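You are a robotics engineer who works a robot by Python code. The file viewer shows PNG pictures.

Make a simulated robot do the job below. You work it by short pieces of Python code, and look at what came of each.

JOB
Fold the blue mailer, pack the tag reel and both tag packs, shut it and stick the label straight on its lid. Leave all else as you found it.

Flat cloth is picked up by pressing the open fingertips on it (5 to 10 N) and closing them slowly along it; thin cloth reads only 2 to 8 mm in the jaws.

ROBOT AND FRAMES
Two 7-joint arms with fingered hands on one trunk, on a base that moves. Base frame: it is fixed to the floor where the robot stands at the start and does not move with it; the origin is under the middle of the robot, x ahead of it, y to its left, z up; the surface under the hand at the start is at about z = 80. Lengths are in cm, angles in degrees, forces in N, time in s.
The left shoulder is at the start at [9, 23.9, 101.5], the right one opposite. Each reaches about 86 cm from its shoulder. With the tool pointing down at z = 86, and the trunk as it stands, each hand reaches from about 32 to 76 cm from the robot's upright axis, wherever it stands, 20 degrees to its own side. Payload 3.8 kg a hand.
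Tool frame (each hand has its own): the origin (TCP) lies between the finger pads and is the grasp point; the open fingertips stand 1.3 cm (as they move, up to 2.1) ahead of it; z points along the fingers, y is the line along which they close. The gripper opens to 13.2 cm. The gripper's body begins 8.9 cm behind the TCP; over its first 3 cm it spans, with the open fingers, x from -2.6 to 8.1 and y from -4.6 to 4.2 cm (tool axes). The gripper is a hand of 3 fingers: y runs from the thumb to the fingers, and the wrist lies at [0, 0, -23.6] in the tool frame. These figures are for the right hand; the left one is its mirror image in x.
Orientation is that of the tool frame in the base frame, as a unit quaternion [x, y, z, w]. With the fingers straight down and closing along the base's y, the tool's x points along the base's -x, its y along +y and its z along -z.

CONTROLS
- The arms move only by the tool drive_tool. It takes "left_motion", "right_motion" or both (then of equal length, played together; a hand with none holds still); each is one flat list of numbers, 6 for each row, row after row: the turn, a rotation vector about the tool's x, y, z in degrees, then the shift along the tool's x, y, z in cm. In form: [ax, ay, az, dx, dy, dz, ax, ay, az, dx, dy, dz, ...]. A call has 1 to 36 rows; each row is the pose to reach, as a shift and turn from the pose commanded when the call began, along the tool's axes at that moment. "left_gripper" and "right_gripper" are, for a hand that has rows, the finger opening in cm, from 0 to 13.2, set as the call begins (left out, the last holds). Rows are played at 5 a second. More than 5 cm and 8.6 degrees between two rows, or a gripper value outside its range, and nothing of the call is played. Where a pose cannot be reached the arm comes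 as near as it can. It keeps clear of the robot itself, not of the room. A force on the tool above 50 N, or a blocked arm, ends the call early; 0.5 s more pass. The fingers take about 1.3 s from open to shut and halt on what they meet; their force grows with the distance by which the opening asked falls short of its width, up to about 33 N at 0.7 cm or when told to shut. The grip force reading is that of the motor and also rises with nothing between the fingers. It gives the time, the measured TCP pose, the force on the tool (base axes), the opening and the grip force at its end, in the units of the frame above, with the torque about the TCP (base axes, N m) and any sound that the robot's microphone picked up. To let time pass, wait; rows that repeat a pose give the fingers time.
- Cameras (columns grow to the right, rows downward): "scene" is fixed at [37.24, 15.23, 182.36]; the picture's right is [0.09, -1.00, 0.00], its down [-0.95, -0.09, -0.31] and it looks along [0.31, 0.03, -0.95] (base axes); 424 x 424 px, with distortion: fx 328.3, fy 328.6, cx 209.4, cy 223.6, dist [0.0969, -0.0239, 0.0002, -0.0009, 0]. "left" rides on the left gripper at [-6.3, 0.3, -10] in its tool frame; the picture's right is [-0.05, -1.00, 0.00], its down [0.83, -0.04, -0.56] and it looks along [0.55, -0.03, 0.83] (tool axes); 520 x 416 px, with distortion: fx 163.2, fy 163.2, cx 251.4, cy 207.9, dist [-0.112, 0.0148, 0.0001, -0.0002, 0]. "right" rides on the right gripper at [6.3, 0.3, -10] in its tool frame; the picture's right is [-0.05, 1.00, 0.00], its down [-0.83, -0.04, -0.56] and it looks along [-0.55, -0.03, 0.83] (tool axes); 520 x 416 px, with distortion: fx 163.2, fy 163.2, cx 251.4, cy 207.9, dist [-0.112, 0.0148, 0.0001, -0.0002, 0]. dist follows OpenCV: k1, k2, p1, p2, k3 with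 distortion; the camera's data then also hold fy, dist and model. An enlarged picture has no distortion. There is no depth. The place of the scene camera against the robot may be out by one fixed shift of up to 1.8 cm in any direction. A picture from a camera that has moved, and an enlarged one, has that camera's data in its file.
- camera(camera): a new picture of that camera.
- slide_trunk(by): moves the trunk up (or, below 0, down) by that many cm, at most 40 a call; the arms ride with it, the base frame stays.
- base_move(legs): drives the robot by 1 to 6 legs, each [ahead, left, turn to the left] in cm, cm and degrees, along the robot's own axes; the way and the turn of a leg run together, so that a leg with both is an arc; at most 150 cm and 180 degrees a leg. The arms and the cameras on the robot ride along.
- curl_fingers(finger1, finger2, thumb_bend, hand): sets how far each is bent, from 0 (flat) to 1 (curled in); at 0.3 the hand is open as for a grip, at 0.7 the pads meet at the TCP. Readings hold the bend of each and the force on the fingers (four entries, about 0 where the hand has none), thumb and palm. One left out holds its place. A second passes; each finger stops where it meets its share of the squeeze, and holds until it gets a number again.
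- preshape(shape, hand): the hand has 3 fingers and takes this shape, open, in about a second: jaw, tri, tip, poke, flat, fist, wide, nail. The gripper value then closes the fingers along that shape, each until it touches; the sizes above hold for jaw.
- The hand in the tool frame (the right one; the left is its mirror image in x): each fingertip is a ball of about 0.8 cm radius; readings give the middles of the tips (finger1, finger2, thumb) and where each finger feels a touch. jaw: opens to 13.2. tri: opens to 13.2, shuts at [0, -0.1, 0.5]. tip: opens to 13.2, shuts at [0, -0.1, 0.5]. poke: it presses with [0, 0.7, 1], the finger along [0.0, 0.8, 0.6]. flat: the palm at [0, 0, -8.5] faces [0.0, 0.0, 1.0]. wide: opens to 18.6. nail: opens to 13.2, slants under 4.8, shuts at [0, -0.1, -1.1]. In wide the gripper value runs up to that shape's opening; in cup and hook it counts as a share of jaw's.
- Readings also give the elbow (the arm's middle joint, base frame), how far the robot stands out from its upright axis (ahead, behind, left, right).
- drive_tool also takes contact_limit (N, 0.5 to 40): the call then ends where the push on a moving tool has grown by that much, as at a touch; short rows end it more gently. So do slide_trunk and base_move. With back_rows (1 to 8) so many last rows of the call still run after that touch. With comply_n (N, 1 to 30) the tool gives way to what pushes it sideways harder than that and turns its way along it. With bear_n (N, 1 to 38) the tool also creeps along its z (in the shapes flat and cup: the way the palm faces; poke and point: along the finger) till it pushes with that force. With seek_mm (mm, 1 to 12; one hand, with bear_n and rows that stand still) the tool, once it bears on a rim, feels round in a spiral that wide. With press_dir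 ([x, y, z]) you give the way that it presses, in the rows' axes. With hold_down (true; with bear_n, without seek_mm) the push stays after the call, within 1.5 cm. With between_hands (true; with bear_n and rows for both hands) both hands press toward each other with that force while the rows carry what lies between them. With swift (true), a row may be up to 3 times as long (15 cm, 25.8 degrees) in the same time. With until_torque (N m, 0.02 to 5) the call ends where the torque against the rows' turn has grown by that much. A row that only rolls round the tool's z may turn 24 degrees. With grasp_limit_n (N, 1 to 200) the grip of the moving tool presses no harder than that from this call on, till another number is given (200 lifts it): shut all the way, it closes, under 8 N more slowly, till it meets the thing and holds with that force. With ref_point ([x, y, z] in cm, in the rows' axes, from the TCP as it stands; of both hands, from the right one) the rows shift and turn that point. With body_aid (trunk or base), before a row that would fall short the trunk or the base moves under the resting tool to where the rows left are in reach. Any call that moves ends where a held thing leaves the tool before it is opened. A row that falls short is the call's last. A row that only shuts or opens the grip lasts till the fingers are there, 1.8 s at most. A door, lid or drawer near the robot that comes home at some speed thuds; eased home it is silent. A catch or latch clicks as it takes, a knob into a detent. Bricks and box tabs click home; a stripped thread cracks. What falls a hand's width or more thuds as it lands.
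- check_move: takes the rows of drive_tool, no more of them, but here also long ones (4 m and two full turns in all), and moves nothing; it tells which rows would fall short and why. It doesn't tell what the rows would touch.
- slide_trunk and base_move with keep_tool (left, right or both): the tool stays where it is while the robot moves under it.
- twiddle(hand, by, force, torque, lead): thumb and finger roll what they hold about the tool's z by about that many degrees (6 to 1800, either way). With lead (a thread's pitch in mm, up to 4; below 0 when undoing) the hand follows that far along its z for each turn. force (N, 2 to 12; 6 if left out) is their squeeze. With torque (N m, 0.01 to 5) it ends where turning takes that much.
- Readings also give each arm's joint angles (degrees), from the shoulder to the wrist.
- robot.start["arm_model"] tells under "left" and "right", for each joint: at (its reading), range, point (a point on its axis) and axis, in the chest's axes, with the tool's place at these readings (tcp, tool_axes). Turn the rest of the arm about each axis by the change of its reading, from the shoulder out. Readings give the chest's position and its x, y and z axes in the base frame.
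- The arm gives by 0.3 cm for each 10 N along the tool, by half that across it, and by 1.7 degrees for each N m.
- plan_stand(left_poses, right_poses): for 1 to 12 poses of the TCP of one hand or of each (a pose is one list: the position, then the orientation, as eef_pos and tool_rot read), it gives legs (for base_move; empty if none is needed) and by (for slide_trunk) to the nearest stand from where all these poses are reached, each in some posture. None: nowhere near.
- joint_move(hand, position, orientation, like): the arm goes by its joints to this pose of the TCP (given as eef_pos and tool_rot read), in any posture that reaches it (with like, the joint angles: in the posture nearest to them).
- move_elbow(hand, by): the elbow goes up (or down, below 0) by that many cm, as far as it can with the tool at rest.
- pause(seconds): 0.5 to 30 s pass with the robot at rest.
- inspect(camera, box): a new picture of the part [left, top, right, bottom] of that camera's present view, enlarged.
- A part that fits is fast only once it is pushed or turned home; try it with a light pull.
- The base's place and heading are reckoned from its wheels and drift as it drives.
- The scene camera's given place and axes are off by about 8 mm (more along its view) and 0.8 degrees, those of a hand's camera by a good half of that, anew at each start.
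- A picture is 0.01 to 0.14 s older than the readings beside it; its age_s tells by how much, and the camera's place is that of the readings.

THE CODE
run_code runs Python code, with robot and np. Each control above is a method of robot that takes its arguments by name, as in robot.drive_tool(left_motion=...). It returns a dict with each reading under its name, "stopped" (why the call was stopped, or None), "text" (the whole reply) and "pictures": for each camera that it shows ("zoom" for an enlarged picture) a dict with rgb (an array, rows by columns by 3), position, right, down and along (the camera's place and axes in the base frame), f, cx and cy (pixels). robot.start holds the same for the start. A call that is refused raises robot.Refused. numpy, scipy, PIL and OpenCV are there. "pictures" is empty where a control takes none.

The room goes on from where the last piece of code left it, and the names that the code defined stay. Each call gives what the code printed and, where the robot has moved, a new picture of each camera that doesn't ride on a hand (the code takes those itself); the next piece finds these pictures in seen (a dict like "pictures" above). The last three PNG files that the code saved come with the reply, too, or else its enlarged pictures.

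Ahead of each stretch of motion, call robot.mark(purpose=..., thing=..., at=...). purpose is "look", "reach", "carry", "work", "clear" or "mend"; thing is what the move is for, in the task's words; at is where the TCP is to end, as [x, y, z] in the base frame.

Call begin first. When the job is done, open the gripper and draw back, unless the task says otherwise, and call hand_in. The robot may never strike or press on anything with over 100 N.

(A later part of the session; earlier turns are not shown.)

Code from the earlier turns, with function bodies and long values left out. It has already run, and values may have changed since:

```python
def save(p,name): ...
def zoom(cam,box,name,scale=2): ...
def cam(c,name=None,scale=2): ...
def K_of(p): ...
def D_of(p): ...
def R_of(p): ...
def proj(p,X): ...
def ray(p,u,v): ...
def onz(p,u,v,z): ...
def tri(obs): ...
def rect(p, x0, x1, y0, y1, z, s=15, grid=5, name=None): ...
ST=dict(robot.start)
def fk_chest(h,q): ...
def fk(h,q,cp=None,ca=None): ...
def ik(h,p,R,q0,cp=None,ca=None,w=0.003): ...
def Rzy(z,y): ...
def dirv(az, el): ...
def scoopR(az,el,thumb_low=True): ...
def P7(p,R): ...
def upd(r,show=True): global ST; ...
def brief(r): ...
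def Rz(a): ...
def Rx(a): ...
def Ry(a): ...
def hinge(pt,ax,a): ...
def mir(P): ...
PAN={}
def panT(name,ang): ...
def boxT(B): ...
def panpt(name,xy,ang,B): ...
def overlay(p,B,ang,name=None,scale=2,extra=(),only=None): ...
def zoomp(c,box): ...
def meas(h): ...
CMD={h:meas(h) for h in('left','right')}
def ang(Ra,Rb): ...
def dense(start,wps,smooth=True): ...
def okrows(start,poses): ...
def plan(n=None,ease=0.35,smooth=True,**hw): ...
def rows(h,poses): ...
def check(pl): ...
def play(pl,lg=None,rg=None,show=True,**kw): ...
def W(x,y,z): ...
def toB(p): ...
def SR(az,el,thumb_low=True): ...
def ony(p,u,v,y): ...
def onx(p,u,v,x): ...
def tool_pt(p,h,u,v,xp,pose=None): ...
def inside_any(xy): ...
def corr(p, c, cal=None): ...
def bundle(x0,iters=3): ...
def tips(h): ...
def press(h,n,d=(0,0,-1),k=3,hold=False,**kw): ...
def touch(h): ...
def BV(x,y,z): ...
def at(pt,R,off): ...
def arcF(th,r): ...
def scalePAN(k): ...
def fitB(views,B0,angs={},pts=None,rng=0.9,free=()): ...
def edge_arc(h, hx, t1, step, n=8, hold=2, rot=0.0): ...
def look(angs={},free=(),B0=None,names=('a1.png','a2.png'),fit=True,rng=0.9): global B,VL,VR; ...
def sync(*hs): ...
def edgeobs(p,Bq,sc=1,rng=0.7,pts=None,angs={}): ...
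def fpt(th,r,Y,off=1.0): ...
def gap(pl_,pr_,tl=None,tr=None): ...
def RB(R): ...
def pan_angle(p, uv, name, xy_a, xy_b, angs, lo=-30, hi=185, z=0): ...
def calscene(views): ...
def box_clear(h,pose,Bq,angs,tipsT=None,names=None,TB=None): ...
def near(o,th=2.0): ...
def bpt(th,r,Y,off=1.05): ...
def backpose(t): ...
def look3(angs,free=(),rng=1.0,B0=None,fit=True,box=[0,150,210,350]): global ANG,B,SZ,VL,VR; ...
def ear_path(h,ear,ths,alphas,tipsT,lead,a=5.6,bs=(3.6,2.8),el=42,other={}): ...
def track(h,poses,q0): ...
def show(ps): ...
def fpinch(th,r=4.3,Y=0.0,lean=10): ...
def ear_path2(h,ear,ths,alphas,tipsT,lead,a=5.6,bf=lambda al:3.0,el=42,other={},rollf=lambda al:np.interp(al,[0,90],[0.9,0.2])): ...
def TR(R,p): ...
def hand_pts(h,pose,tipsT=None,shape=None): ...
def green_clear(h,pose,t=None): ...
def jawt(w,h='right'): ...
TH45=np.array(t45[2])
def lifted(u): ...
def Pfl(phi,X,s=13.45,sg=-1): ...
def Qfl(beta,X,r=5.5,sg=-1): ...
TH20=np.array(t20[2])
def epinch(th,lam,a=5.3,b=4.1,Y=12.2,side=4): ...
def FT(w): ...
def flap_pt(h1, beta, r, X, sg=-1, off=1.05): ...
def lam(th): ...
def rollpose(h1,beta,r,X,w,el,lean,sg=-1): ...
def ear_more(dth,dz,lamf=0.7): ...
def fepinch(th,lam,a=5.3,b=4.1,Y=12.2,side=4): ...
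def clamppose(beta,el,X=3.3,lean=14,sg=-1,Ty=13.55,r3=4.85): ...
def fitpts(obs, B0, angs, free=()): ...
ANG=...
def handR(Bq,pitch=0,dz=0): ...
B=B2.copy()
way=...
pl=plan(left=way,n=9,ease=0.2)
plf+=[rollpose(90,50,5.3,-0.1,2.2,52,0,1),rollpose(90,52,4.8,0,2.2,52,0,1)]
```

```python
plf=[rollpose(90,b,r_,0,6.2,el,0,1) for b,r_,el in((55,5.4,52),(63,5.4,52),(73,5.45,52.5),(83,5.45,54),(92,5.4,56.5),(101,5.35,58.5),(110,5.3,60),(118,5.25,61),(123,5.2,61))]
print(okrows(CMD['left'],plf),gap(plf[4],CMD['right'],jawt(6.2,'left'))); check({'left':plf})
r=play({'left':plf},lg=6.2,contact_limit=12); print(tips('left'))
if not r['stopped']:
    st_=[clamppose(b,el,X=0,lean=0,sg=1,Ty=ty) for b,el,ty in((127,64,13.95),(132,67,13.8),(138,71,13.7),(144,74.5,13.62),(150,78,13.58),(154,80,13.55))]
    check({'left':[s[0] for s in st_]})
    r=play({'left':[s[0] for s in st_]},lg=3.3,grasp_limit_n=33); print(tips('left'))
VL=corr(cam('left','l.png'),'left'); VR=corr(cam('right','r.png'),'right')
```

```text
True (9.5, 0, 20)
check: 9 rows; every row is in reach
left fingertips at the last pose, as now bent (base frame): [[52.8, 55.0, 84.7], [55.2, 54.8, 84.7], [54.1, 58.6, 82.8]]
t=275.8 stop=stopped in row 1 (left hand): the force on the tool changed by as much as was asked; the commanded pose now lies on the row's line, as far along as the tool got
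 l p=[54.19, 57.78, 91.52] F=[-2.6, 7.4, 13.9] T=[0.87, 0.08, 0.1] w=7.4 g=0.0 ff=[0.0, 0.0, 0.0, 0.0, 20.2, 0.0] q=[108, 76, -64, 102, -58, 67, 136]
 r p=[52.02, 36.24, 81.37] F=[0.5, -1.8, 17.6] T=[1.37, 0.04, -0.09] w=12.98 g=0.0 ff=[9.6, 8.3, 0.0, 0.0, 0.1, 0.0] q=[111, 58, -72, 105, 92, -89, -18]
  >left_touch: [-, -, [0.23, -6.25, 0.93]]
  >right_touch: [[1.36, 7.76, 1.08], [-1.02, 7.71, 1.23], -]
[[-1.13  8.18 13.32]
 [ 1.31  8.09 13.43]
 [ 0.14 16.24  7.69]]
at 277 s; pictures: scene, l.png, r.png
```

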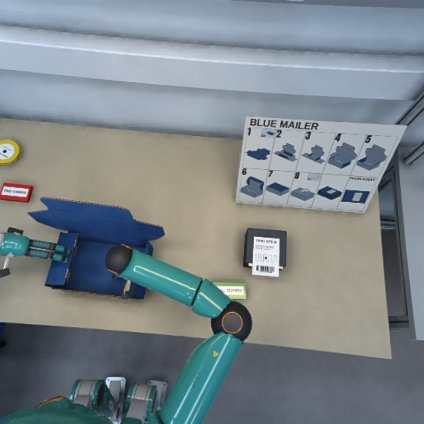

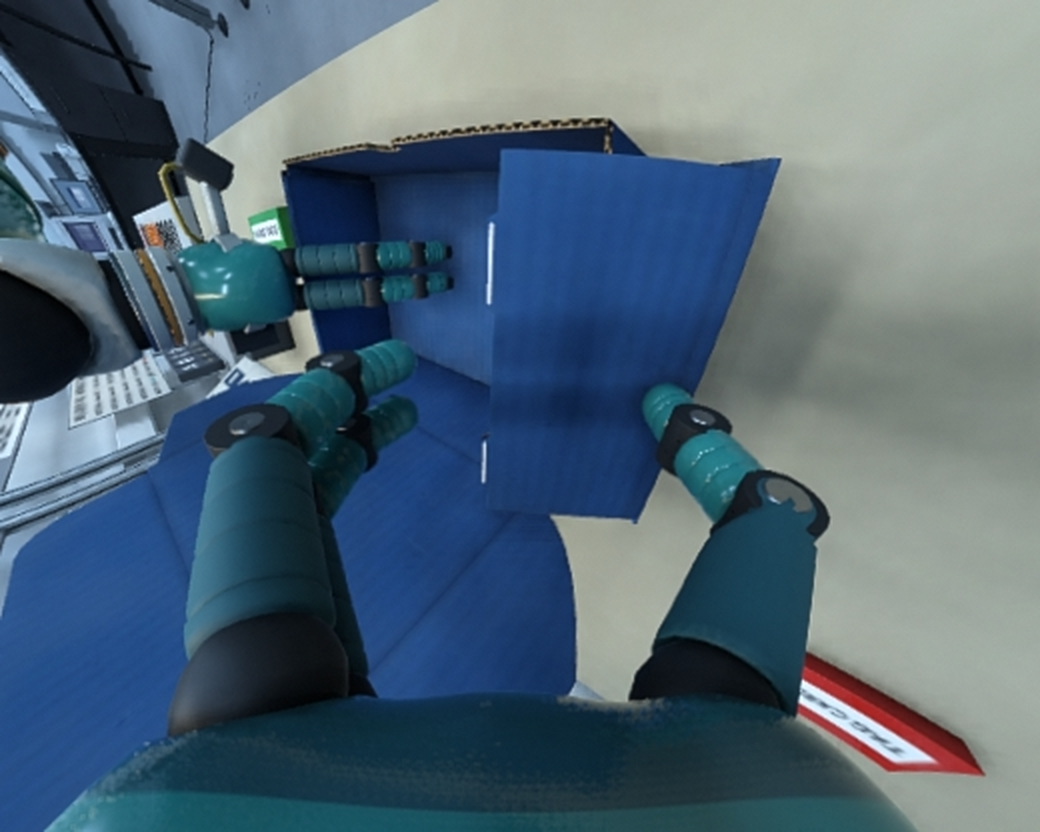

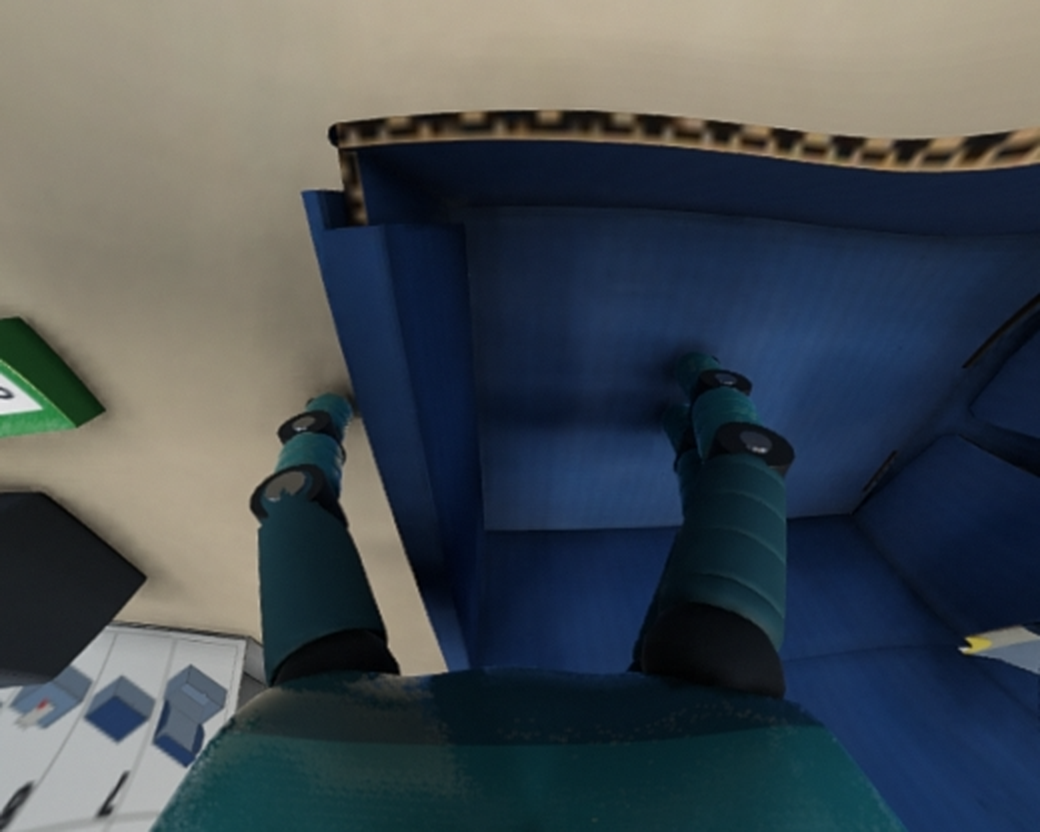

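```python
SZ=corr(zoom('scene',[0,150,210,350],'s.png'),'scene')
B,ANG=fitpts([(VL,780,158,'outL',(-8.03,19.85,-0.2)),(VL,638,523,'outL',(8.03,19.85,-0.2)),(VL,502,149,'inL',(-7.32,27.76,-0.25)),(VL,489,508,'inL',(7.32,27.76,-0.25)),(VL,285,161,'front',(-15.31,-12.05,-0.12)),(VL,610,120,'front',(-15.31,12.05,-0.12)),(VR,333,135,'front',(-15.31,-12.05,-0.12))],B,dict(ANG,outL=62,rollL=70,inL=15),free=('outL','rollL','inL'))
overlay(VL,B,ANG,'a2.png'); overlay(SZ,B,ANG,'a3.png'); print(tips('left'), ST['left_fingertips'])
```

```text
ptfit [53.68 46.45 80.25 -2.27] {'outL': 54.9, 'rollL': 49.7, 'inL': 46.4} [0.07 0.17 0.04 0.04 0.25 0.16 0.18]
[[-1.18  7.83 13.32]
 [ 1.25  7.74 13.43]
 [ 0.06 15.89  7.69]] [[-1.26, 4.03, 0.48], [1.18, 4.17, 0.47], [0.01, -5.79, 0.1]]
at 279 s; pictures: s.png, a2.png, a3.png
```

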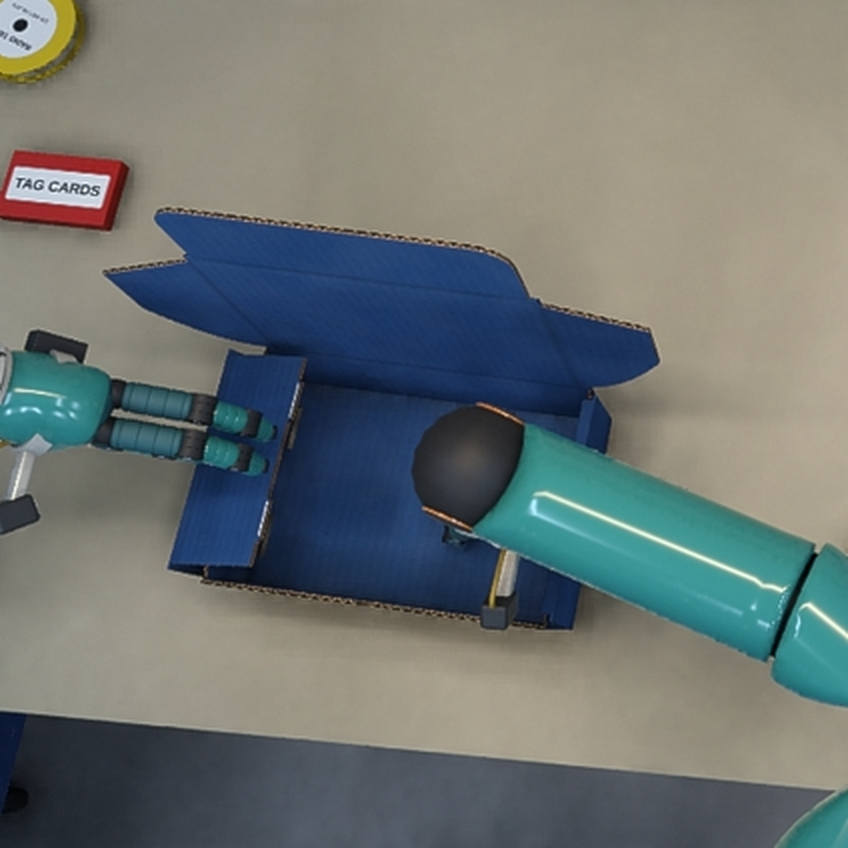

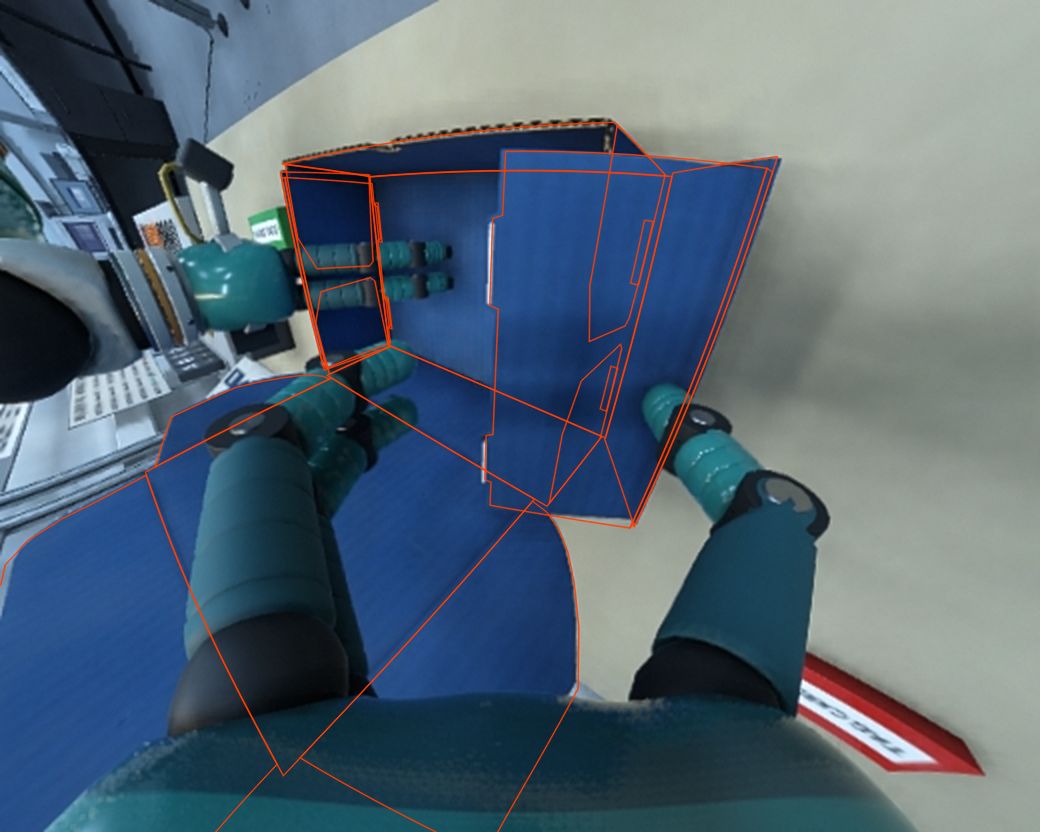

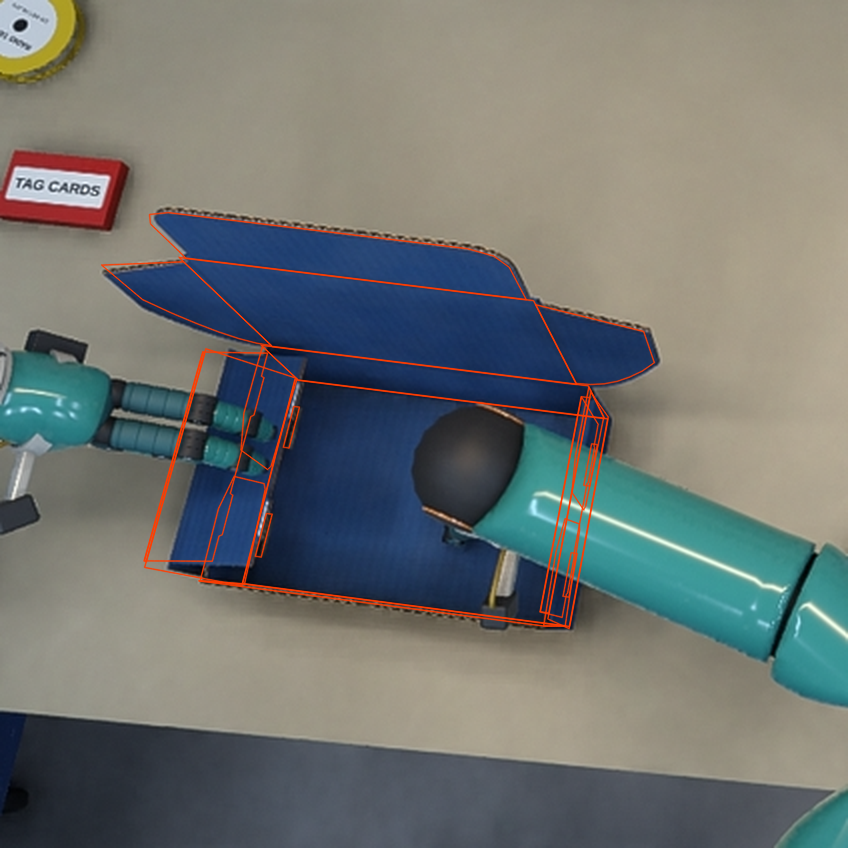

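```python
B=np.array([53.62,46.11,80.25,-2.15])
r=robot.camera(camera='left'); print([k for k in r if k!='pictures'][:12]); 
if 'left_eef_pos' in r: upd(r); print(tips('left'))
VL=corr(cam('left','l.png'),'left'); SZ=corr(zoom('scene',[20,220,100,300],'s.png'),'scene')
```

```text
['stopped', 'text', 'taken']
at 279 s; pictures: l.png, s.png
```

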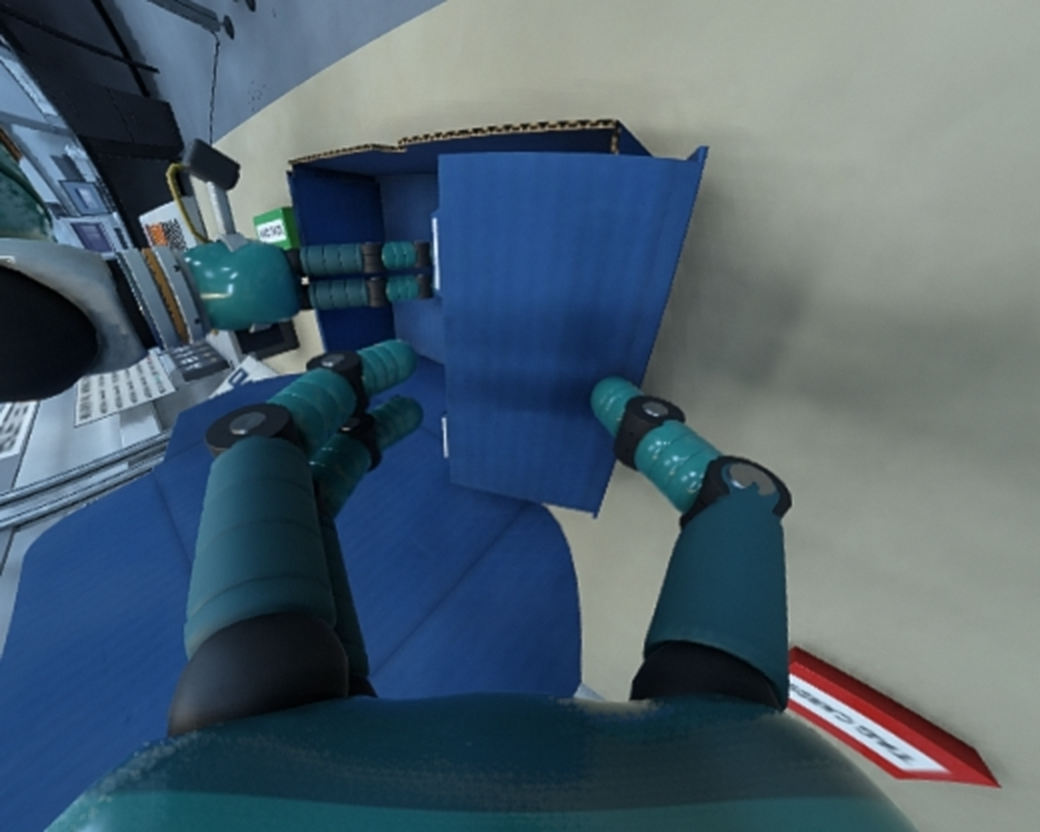

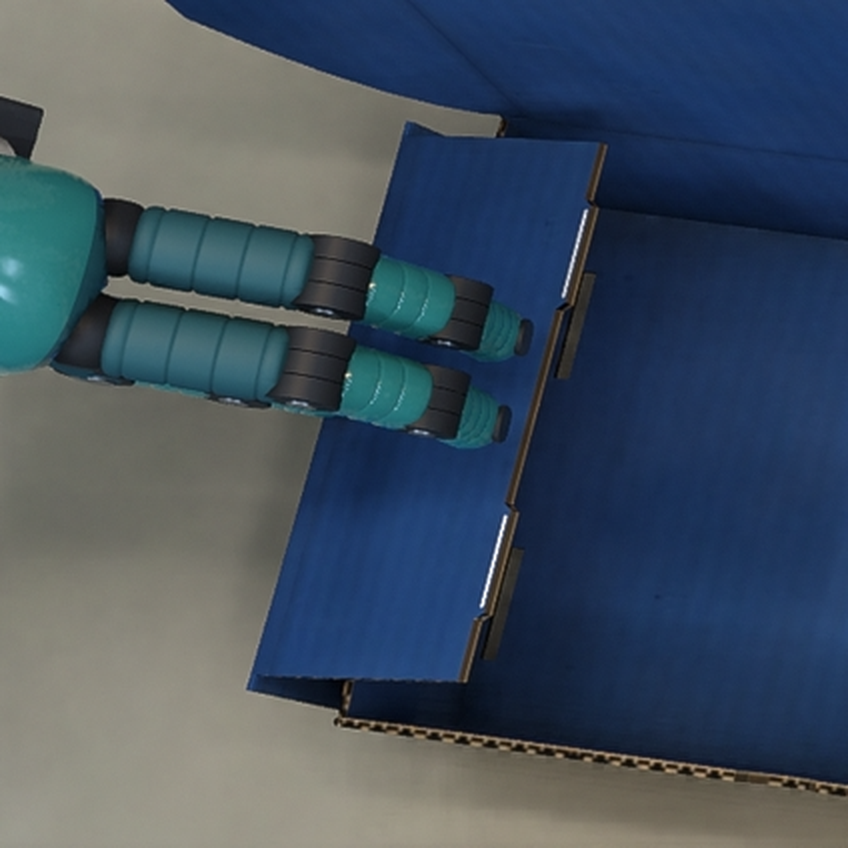

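```python
import inspect as _insp
for k,v in PAN.items(): print(k,v)
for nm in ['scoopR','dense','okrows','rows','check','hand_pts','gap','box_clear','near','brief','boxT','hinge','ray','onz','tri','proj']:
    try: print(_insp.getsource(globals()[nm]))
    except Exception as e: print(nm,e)
VL=corr(cam('left','vl.png'),'left'); VR=corr(cam('right','vr.png'),'right'); SZ=corr(zoom('scene',[10,190,190,370],'sz.png'),'scene')
print({k:v for k,v in ST.items() if k.startswith('left')})
```

```text
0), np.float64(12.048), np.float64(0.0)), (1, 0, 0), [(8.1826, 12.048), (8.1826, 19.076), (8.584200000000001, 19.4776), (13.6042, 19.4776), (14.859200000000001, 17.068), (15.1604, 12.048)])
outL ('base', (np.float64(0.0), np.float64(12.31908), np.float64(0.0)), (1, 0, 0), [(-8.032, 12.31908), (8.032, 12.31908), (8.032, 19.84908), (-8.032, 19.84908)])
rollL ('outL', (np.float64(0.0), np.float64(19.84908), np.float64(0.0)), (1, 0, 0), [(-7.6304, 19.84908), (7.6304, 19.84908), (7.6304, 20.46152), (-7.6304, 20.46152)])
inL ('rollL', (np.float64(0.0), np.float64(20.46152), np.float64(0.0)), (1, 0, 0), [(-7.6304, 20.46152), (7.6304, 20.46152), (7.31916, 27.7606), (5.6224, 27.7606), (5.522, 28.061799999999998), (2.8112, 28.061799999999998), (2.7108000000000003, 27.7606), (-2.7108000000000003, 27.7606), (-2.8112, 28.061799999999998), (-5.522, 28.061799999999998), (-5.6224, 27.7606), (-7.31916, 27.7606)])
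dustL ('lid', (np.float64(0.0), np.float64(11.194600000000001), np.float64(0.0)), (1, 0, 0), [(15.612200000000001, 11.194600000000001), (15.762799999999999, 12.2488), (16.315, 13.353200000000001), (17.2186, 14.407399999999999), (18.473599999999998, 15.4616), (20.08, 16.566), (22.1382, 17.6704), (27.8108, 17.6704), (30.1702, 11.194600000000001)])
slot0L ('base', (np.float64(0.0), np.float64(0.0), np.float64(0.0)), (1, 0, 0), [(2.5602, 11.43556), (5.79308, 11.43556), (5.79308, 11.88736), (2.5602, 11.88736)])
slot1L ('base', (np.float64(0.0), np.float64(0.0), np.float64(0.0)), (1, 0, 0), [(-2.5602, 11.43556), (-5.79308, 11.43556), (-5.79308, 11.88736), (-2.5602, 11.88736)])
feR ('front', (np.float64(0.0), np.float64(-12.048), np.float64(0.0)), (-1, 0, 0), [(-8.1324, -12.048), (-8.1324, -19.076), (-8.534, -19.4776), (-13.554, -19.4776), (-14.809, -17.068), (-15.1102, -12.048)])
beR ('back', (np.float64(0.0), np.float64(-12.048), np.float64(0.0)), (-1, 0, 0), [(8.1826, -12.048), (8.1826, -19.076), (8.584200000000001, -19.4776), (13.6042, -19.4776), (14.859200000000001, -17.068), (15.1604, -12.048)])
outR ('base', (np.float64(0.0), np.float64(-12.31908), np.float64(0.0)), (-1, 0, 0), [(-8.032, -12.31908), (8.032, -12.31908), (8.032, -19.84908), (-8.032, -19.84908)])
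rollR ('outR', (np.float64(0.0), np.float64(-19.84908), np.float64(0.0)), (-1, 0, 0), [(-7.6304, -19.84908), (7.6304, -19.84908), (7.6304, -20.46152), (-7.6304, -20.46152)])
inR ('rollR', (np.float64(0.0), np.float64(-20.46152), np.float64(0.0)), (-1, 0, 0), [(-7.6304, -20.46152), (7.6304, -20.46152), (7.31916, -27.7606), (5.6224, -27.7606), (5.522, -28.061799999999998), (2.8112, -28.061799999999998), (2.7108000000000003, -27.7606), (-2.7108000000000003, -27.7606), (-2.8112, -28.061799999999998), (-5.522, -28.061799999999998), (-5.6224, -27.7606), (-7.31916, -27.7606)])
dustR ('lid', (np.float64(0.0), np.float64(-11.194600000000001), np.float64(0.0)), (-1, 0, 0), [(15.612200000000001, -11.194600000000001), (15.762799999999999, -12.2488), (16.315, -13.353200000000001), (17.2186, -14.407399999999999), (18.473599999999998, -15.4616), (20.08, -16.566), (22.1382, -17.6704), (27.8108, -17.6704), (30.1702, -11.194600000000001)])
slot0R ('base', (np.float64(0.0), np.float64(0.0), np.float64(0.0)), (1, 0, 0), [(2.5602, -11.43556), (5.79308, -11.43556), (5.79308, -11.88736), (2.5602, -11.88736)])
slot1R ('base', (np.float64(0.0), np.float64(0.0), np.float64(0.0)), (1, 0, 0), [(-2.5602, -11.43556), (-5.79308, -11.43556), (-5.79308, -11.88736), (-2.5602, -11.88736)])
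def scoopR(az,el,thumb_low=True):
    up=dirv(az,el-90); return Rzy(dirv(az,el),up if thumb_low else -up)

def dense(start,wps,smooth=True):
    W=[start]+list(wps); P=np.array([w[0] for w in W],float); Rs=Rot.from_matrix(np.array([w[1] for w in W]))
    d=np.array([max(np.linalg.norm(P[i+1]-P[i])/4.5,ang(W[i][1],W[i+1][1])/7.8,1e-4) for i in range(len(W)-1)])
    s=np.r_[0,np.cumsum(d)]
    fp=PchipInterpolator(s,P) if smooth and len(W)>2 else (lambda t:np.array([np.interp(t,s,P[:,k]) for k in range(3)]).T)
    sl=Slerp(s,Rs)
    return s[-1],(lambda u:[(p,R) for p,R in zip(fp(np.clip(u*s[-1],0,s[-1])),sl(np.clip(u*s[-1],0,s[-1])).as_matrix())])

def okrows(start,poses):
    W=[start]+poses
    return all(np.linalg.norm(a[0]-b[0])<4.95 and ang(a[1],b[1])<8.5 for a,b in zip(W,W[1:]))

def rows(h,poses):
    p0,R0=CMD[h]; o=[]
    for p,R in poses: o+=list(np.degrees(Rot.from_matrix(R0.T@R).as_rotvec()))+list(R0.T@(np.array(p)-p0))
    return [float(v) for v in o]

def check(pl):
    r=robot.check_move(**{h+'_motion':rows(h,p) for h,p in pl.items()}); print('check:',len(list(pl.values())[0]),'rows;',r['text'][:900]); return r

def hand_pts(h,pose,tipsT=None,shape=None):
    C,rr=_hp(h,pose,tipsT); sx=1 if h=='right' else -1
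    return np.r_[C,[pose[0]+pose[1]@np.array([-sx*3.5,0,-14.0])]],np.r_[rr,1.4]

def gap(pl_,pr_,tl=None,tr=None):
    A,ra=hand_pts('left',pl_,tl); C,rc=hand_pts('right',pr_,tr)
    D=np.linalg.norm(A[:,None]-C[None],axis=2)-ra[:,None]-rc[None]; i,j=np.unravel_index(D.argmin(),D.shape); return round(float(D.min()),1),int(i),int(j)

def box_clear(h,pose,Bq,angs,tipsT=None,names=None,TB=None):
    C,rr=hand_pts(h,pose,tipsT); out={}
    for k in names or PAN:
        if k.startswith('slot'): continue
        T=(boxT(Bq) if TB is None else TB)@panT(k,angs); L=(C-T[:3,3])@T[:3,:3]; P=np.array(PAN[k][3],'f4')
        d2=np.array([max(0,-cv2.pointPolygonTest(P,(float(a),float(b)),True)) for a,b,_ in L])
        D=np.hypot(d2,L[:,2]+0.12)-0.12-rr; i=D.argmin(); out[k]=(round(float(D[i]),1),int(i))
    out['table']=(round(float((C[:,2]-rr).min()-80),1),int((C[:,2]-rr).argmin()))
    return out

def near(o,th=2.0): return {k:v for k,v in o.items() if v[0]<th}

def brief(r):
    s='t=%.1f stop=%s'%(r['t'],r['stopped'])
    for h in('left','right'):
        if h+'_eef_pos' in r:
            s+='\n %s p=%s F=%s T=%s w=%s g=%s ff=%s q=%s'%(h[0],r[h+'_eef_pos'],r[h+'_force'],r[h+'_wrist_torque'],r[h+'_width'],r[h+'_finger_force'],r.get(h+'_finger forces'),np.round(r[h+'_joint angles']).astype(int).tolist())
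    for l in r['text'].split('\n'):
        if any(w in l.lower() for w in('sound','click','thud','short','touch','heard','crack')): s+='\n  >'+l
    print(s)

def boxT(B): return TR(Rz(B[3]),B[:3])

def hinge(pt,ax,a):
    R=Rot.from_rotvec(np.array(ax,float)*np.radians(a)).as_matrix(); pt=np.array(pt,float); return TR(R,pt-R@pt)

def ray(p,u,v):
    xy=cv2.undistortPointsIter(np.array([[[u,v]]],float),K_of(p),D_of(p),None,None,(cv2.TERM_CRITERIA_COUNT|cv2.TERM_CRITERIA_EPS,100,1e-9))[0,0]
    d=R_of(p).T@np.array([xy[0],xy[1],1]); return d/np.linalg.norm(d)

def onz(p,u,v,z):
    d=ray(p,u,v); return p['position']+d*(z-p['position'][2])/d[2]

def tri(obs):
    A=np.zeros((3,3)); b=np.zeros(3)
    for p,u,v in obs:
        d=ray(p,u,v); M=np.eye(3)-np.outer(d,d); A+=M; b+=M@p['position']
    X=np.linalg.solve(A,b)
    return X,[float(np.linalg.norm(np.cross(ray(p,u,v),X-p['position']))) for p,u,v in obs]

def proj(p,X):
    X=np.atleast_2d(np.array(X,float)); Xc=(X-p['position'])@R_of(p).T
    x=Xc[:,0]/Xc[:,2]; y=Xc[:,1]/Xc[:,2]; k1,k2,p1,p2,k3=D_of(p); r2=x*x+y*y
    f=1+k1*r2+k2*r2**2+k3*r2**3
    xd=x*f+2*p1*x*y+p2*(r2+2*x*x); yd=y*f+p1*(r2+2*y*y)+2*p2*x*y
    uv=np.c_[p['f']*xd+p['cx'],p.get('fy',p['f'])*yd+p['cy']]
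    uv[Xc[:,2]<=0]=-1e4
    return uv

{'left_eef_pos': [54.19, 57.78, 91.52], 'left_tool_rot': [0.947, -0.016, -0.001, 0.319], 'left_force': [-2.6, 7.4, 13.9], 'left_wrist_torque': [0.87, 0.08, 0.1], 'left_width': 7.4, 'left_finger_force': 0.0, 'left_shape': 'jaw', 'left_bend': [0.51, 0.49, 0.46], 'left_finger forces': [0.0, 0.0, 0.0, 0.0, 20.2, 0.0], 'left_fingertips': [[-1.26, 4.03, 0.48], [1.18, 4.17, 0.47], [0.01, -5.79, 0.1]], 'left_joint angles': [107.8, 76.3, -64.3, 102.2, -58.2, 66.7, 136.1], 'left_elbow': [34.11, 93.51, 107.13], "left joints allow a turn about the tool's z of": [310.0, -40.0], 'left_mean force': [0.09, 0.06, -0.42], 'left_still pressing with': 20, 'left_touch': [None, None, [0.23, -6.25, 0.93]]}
at 279 s; pictures: vl.png, vr.png, sz.png
```

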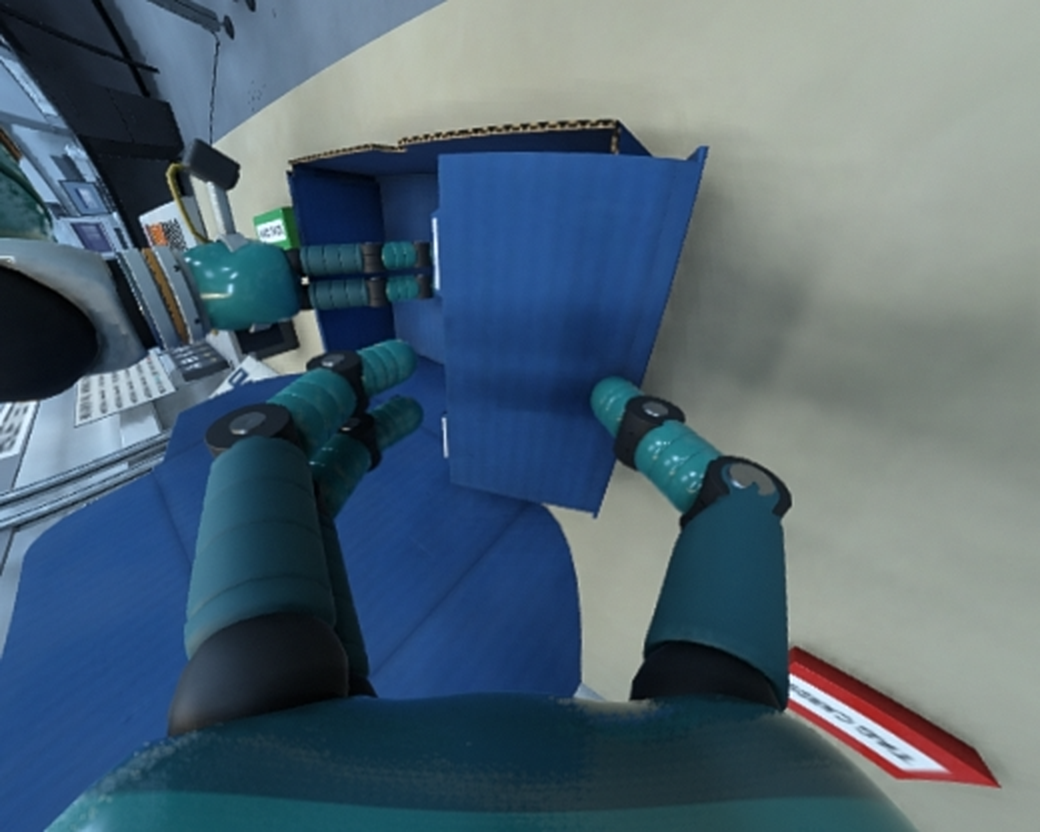

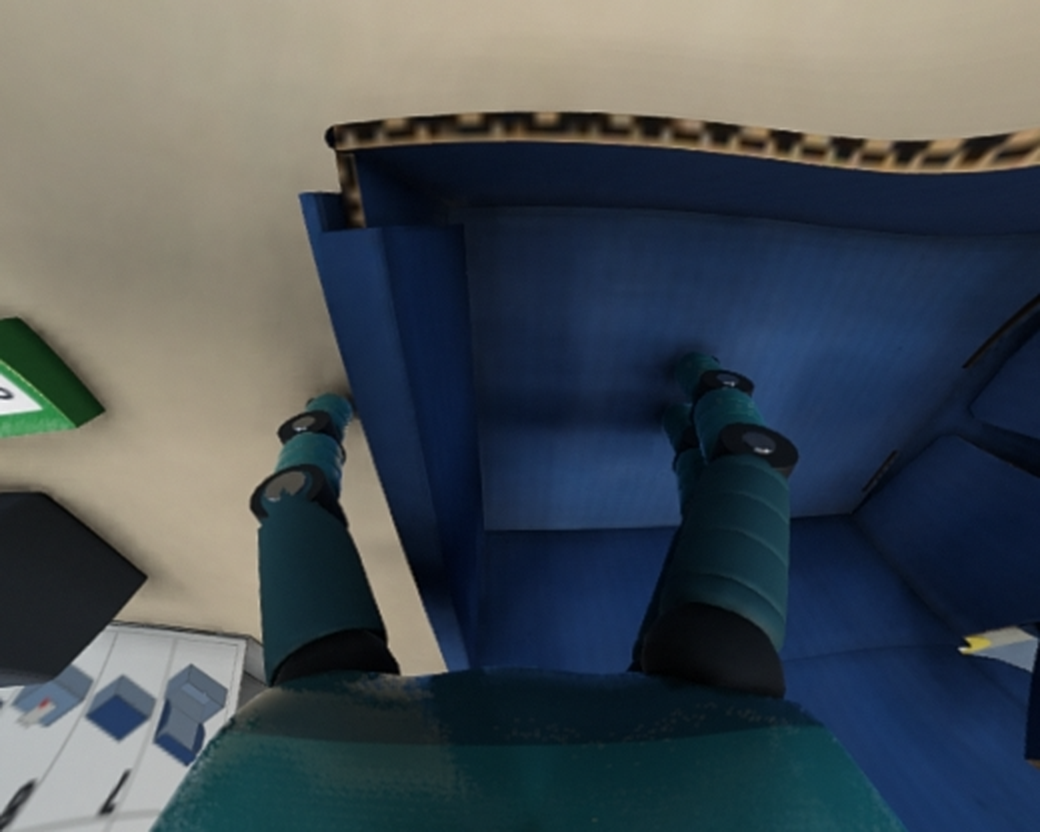

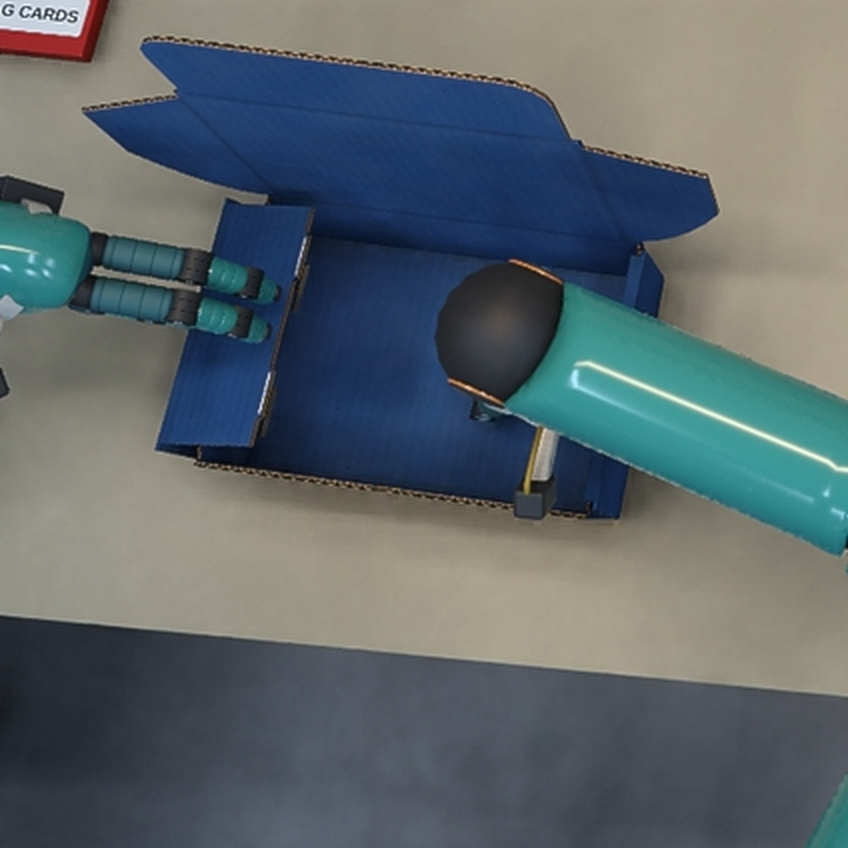

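```python
r=upd(robot.pause(seconds=0.5)); sync('left')
print(tips('left'), ST['left_touch'], ST['left_width'], ST['left_mean force'])
VL=corr(cam('left'),'left'); SZ=corr(zoom('scene',[20,220,100,300],'sz.png'),'scene')
a0=dict(ANG); a0.update(outL=70,rollL=40,inL=40)
obs=[(VL,708,146,'outL',(-8.032,19.849)),(VL,598,517,'outL',(8.032,19.849)),(VL,439,154,'inL',(-7.319,27.76)),(VL,450,483,'inL',(7.319,27.76)),
(SZ,248,689,'outL',(-8.032,19.849)),(SZ,406,122,'outL',(8.032,19.849)),(SZ,462,681,'inL',(-7.319,27.76)),(SZ,600,143,'inL',(7.319,27.76))]
Bq,aq=fitpts(obs,B,a0,('outL','rollL','inL'))
overlay(VL,Bq,aq,'vl.png'); overlay(SZ,Bq,aq,'sz.png')
print(aq)
```

```text
t=279.1 stop=None
 l p=[54.16, 57.49, 91.58] F=[-1.4, 3.1, 11.9] T=[0.48, 0.15, 0.05] w=6.26 g=0.0 ff=[0.0, 0.0, 0.0, 0.0, 43.6, 0.0] q=[108, 76, -64, 102, -58, 66, 136]
 r p=[52.03, 36.18, 81.36] F=[0.6, -2.4, 17.9] T=[1.35, 0.11, 0.0] w=13.05 g=0.0 ff=[14.0, 3.7, 0.1, 0.0, 0.1, 0.0] q=[111, 58, -72, 105, 92, -89, -18]
  >left_touch: [-, -, [-0.53, -4.47, 1.25]]
  >right_touch: [[1.28, 7.84, 1.11], [-1.13, 7.54, 1.08], -]
[[-1.13  7.96 13.32]
 [ 1.31  7.93 13.25]
 [ 0.05 14.36  8.53]] [None, None, [-0.53, -4.47, 1.25]] 6.26 [-1.87, 4.53, 13.19]
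ptfit [53.65 45.78 80.25 -2.26] {'outL': 67.7, 'rollL': 86.1, 'inL': 0.0} [0.12 0.15 0.12 0.15 0.05 0.05 0.06 0.07]
{'front': 85, 'back': np.float64(85.34489141261736), 'beL': 90, 'feL': 90, 'beR': 90, 'feR': 91, 'outR': 90, 'rollR': 90, 'inR': 90, 'outL': np.float64(67.68993486651938), 'rollL': np.float64(86.10116223765323), 'inL': np.float64(0.0009886525434536046)}
at 279 s; pictures: scene, vl.png, sz.png
```

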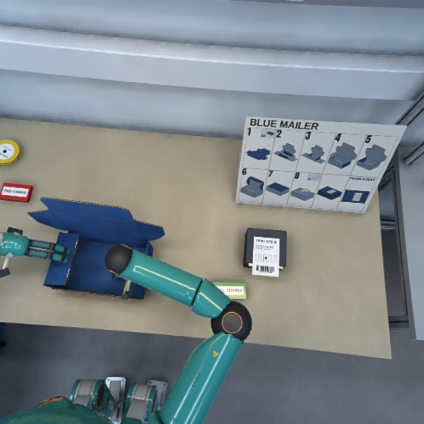

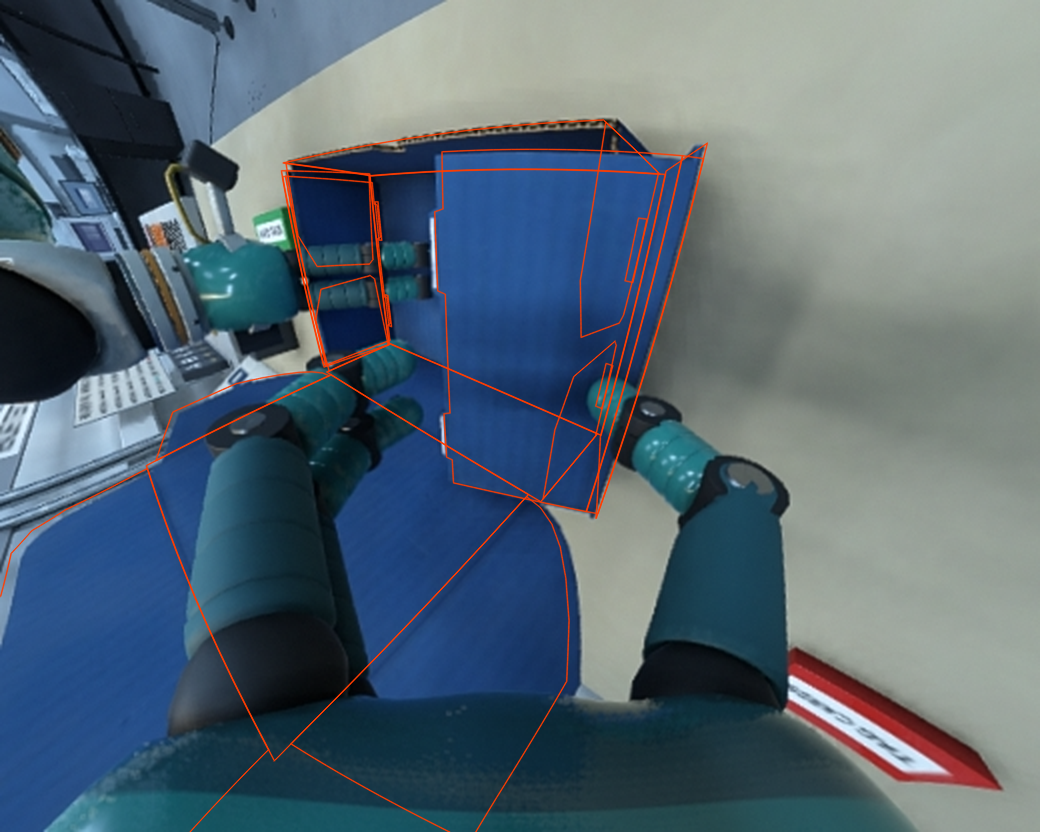

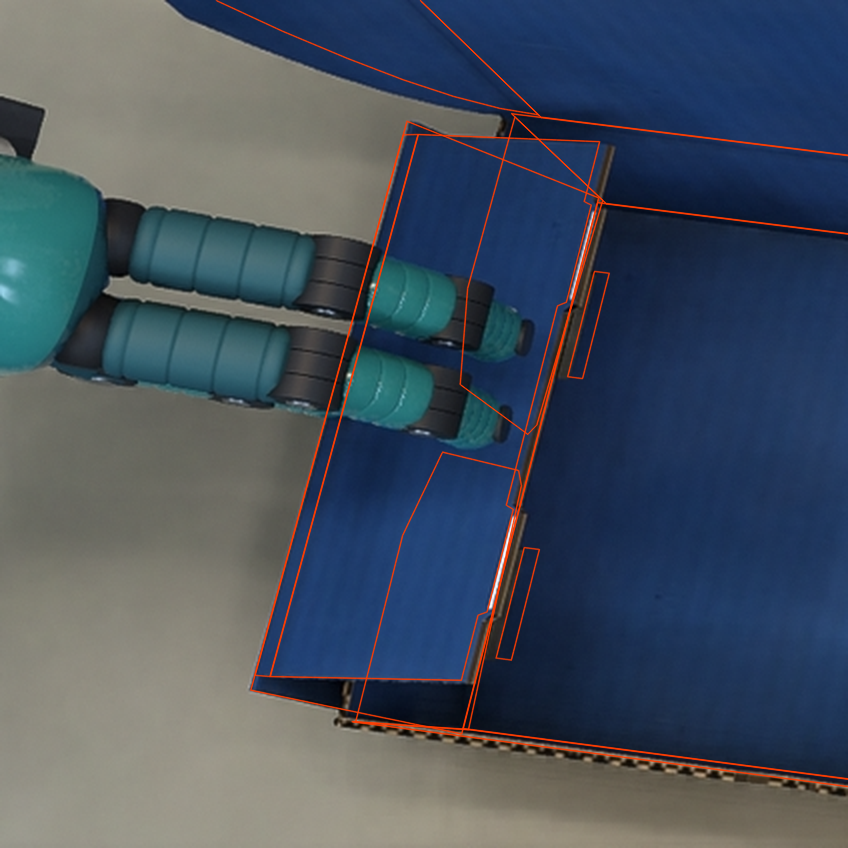

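```python
print(PAN['front'][3]); print(PAN['back'][3]); print(PAN['lid']); print(PAN['tuck']); print(PAN['base'])
VR=corr(cam('right'),'right')
fx=min(p[0] for p in PAN['front'][3]); fy=max(p[1] for p in PAN['front'][3])
obs2=obs+[(VL,290,161,'front',(fx,-fy,-0.12)),(VL,617,122,'front',(fx,fy,-0.12)),(SZ,338,722,'front',(fx,fy,-0.12)),(VR,330,133,'front',(fx,-fy,-0.12)),(VR,301,193,'outR',(-8.032,-19.849,-0.2))]
a0.update(outL=68,rollL=45,inL=40)
Bq,aq=fitpts(obs2,B,a0,('outL','inL','front'))
overlay(VL,Bq,aq,'vl.png'); overlay(VR,Bq,aq,'vr.png')
```

```text
[(-7.881399999999999, -12.048), (-7.881399999999999, 12.048), (-15.311, 12.048), (-15.311, -12.048)]
[(7.881399999999999, -12.048), (7.881399999999999, 12.048), (15.4114, 12.048), (15.4114, -12.048)]
('back', (np.float64(15.4114), np.float64(0.0), np.float64(0.0)), (0, -1, 0), [(15.4114, -11.194600000000001), (15.4114, 11.194600000000001), (30.8228, 11.194600000000001), (30.8228, -11.194600000000001)])
('lid', (np.float64(30.8228), np.float64(0.0), np.float64(0.0)), (0, -1, 0), [(30.8228, -10.742799999999999), (35.642, -10.742799999999999), (37.047599999999996, -10.1404), (37.65, -8.7348), (37.65, 8.7348), (37.047599999999996, 10.1404), (35.642, 10.742799999999999), (30.8228, 10.742799999999999)])
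(None, None, None, [(-7.881399999999999, -12.31908), (7.881399999999999, -12.31908), (7.881399999999999, 12.31908), (-7.881399999999999, 12.31908)])
ptfit [53.62 46.47 80.25 -2.46] {'outL': 73.6, 'inL': 39.4, 'front': 86.0} [0.19 0.35 0.14 0.11 0.06 0.11 0.08 0.05 0.28 0.24 0.35 0.24 0.28]
at 279 s; pictures: vl.png, vr.png
```

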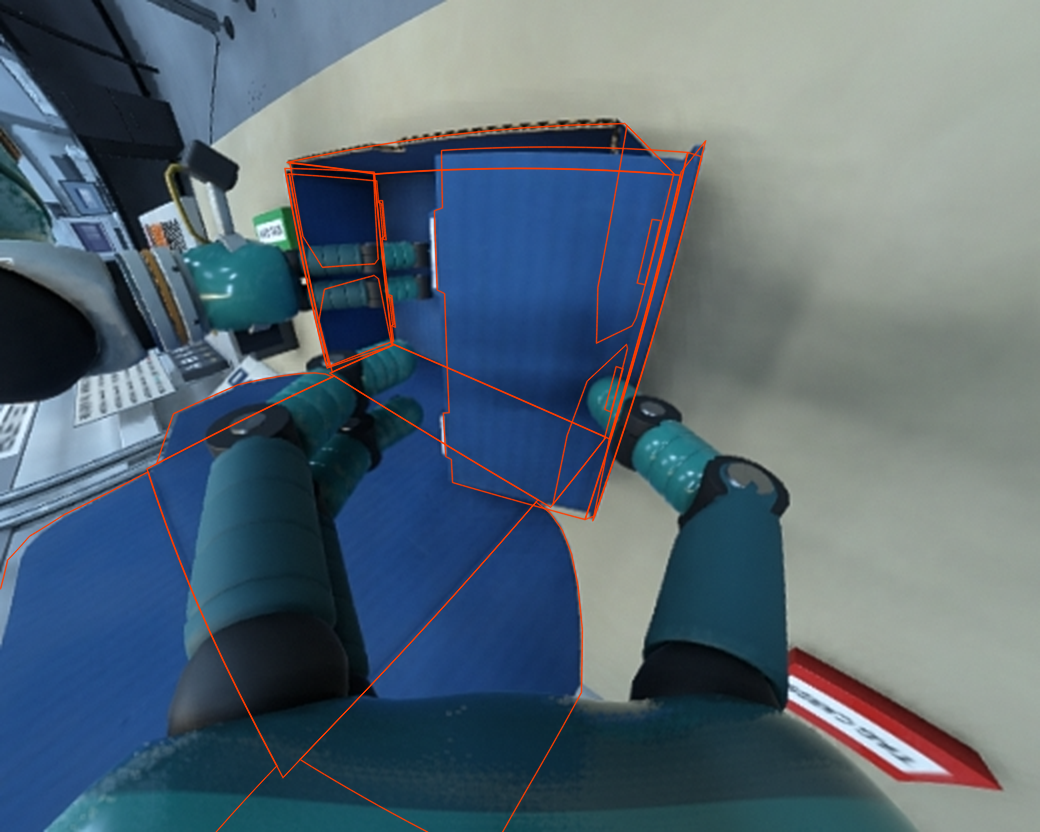

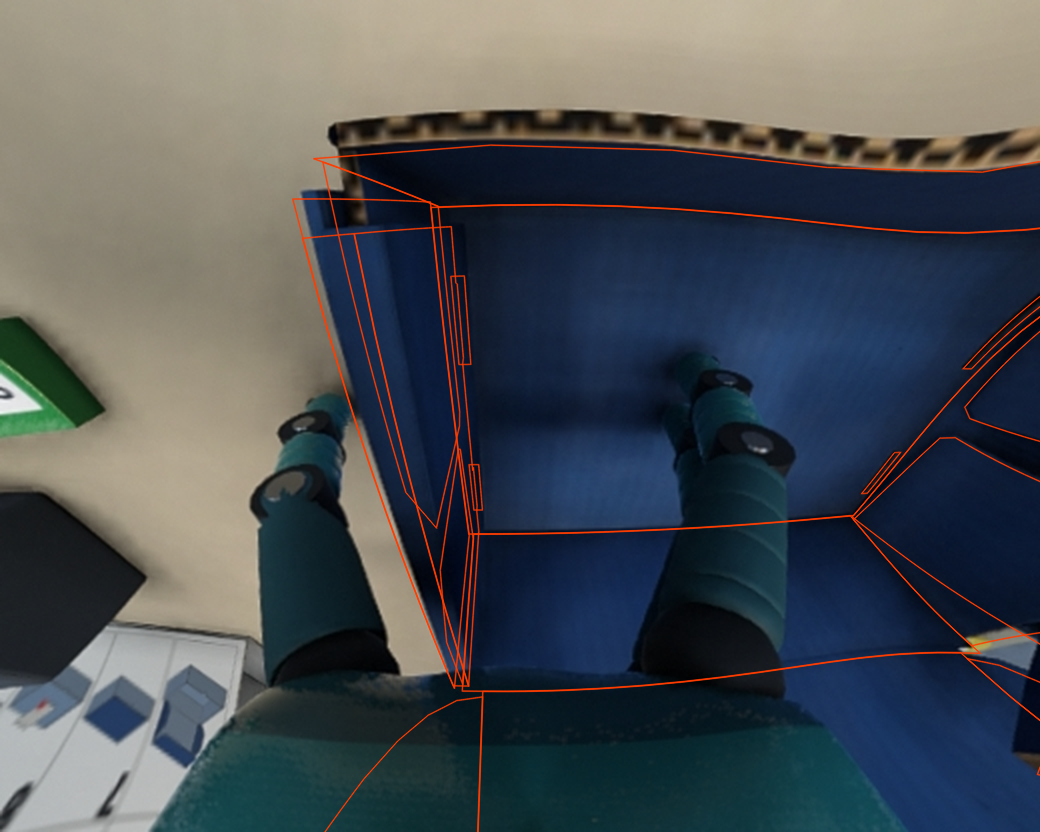

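```python
B=np.array([53.62,46.15,80.25,-2.3])
robot.mark(purpose='mend',thing='left side wall of the blue mailer',at=[float(v) for v in meas('left')[0]])
r=upd(robot.curl_fingers(finger1=0.7,finger2=0.7,hand='left'))
print(tips('left'),ST['left_fingertips'],ST['left_bend'])
VL=corr(cam('left','vl.png'),'left')
```

```text
t=280.1 stop=None
 l p=[54.13, 57.54, 91.32] F=[-0.3, 2.3, 9.7] T=[0.33, 0.1, 0.08] w=3.16 g=17.9 ff=[0.1, 0.0, 0.0, 0.0, 36.0, 0.0] q=[107, 76, -64, 102, -58, 66, 136]
 r p=[52.04, 36.22, 81.34] F=[0.0, -1.9, 16.4] T=[1.22, 0.01, -0.02] w=12.91 g=0.0 ff=[8.7, 8.4, 0.1, 0.0, 0.2, 0.1] q=[111, 58, -72, 105, 92, -89, -18]
  >left_touch: [-, -, [-0.43, -4.08, 1.29]]
  >right_touch: [[1.3, 7.88, 1.12], [-1.08, 7.69, 1.04], -]
[[-1.1  10.42 11.2 ]
 [ 1.17 10.35 11.24]
 [-0.   14.11  8.6 ]] [[-1.16, 0.86, 0.49], [1.11, 0.93, 0.52], [-0.06, -3.65, 0.29]] [0.69, 0.69, 0.53]
at 280 s; pictures: scene, vl.png
```

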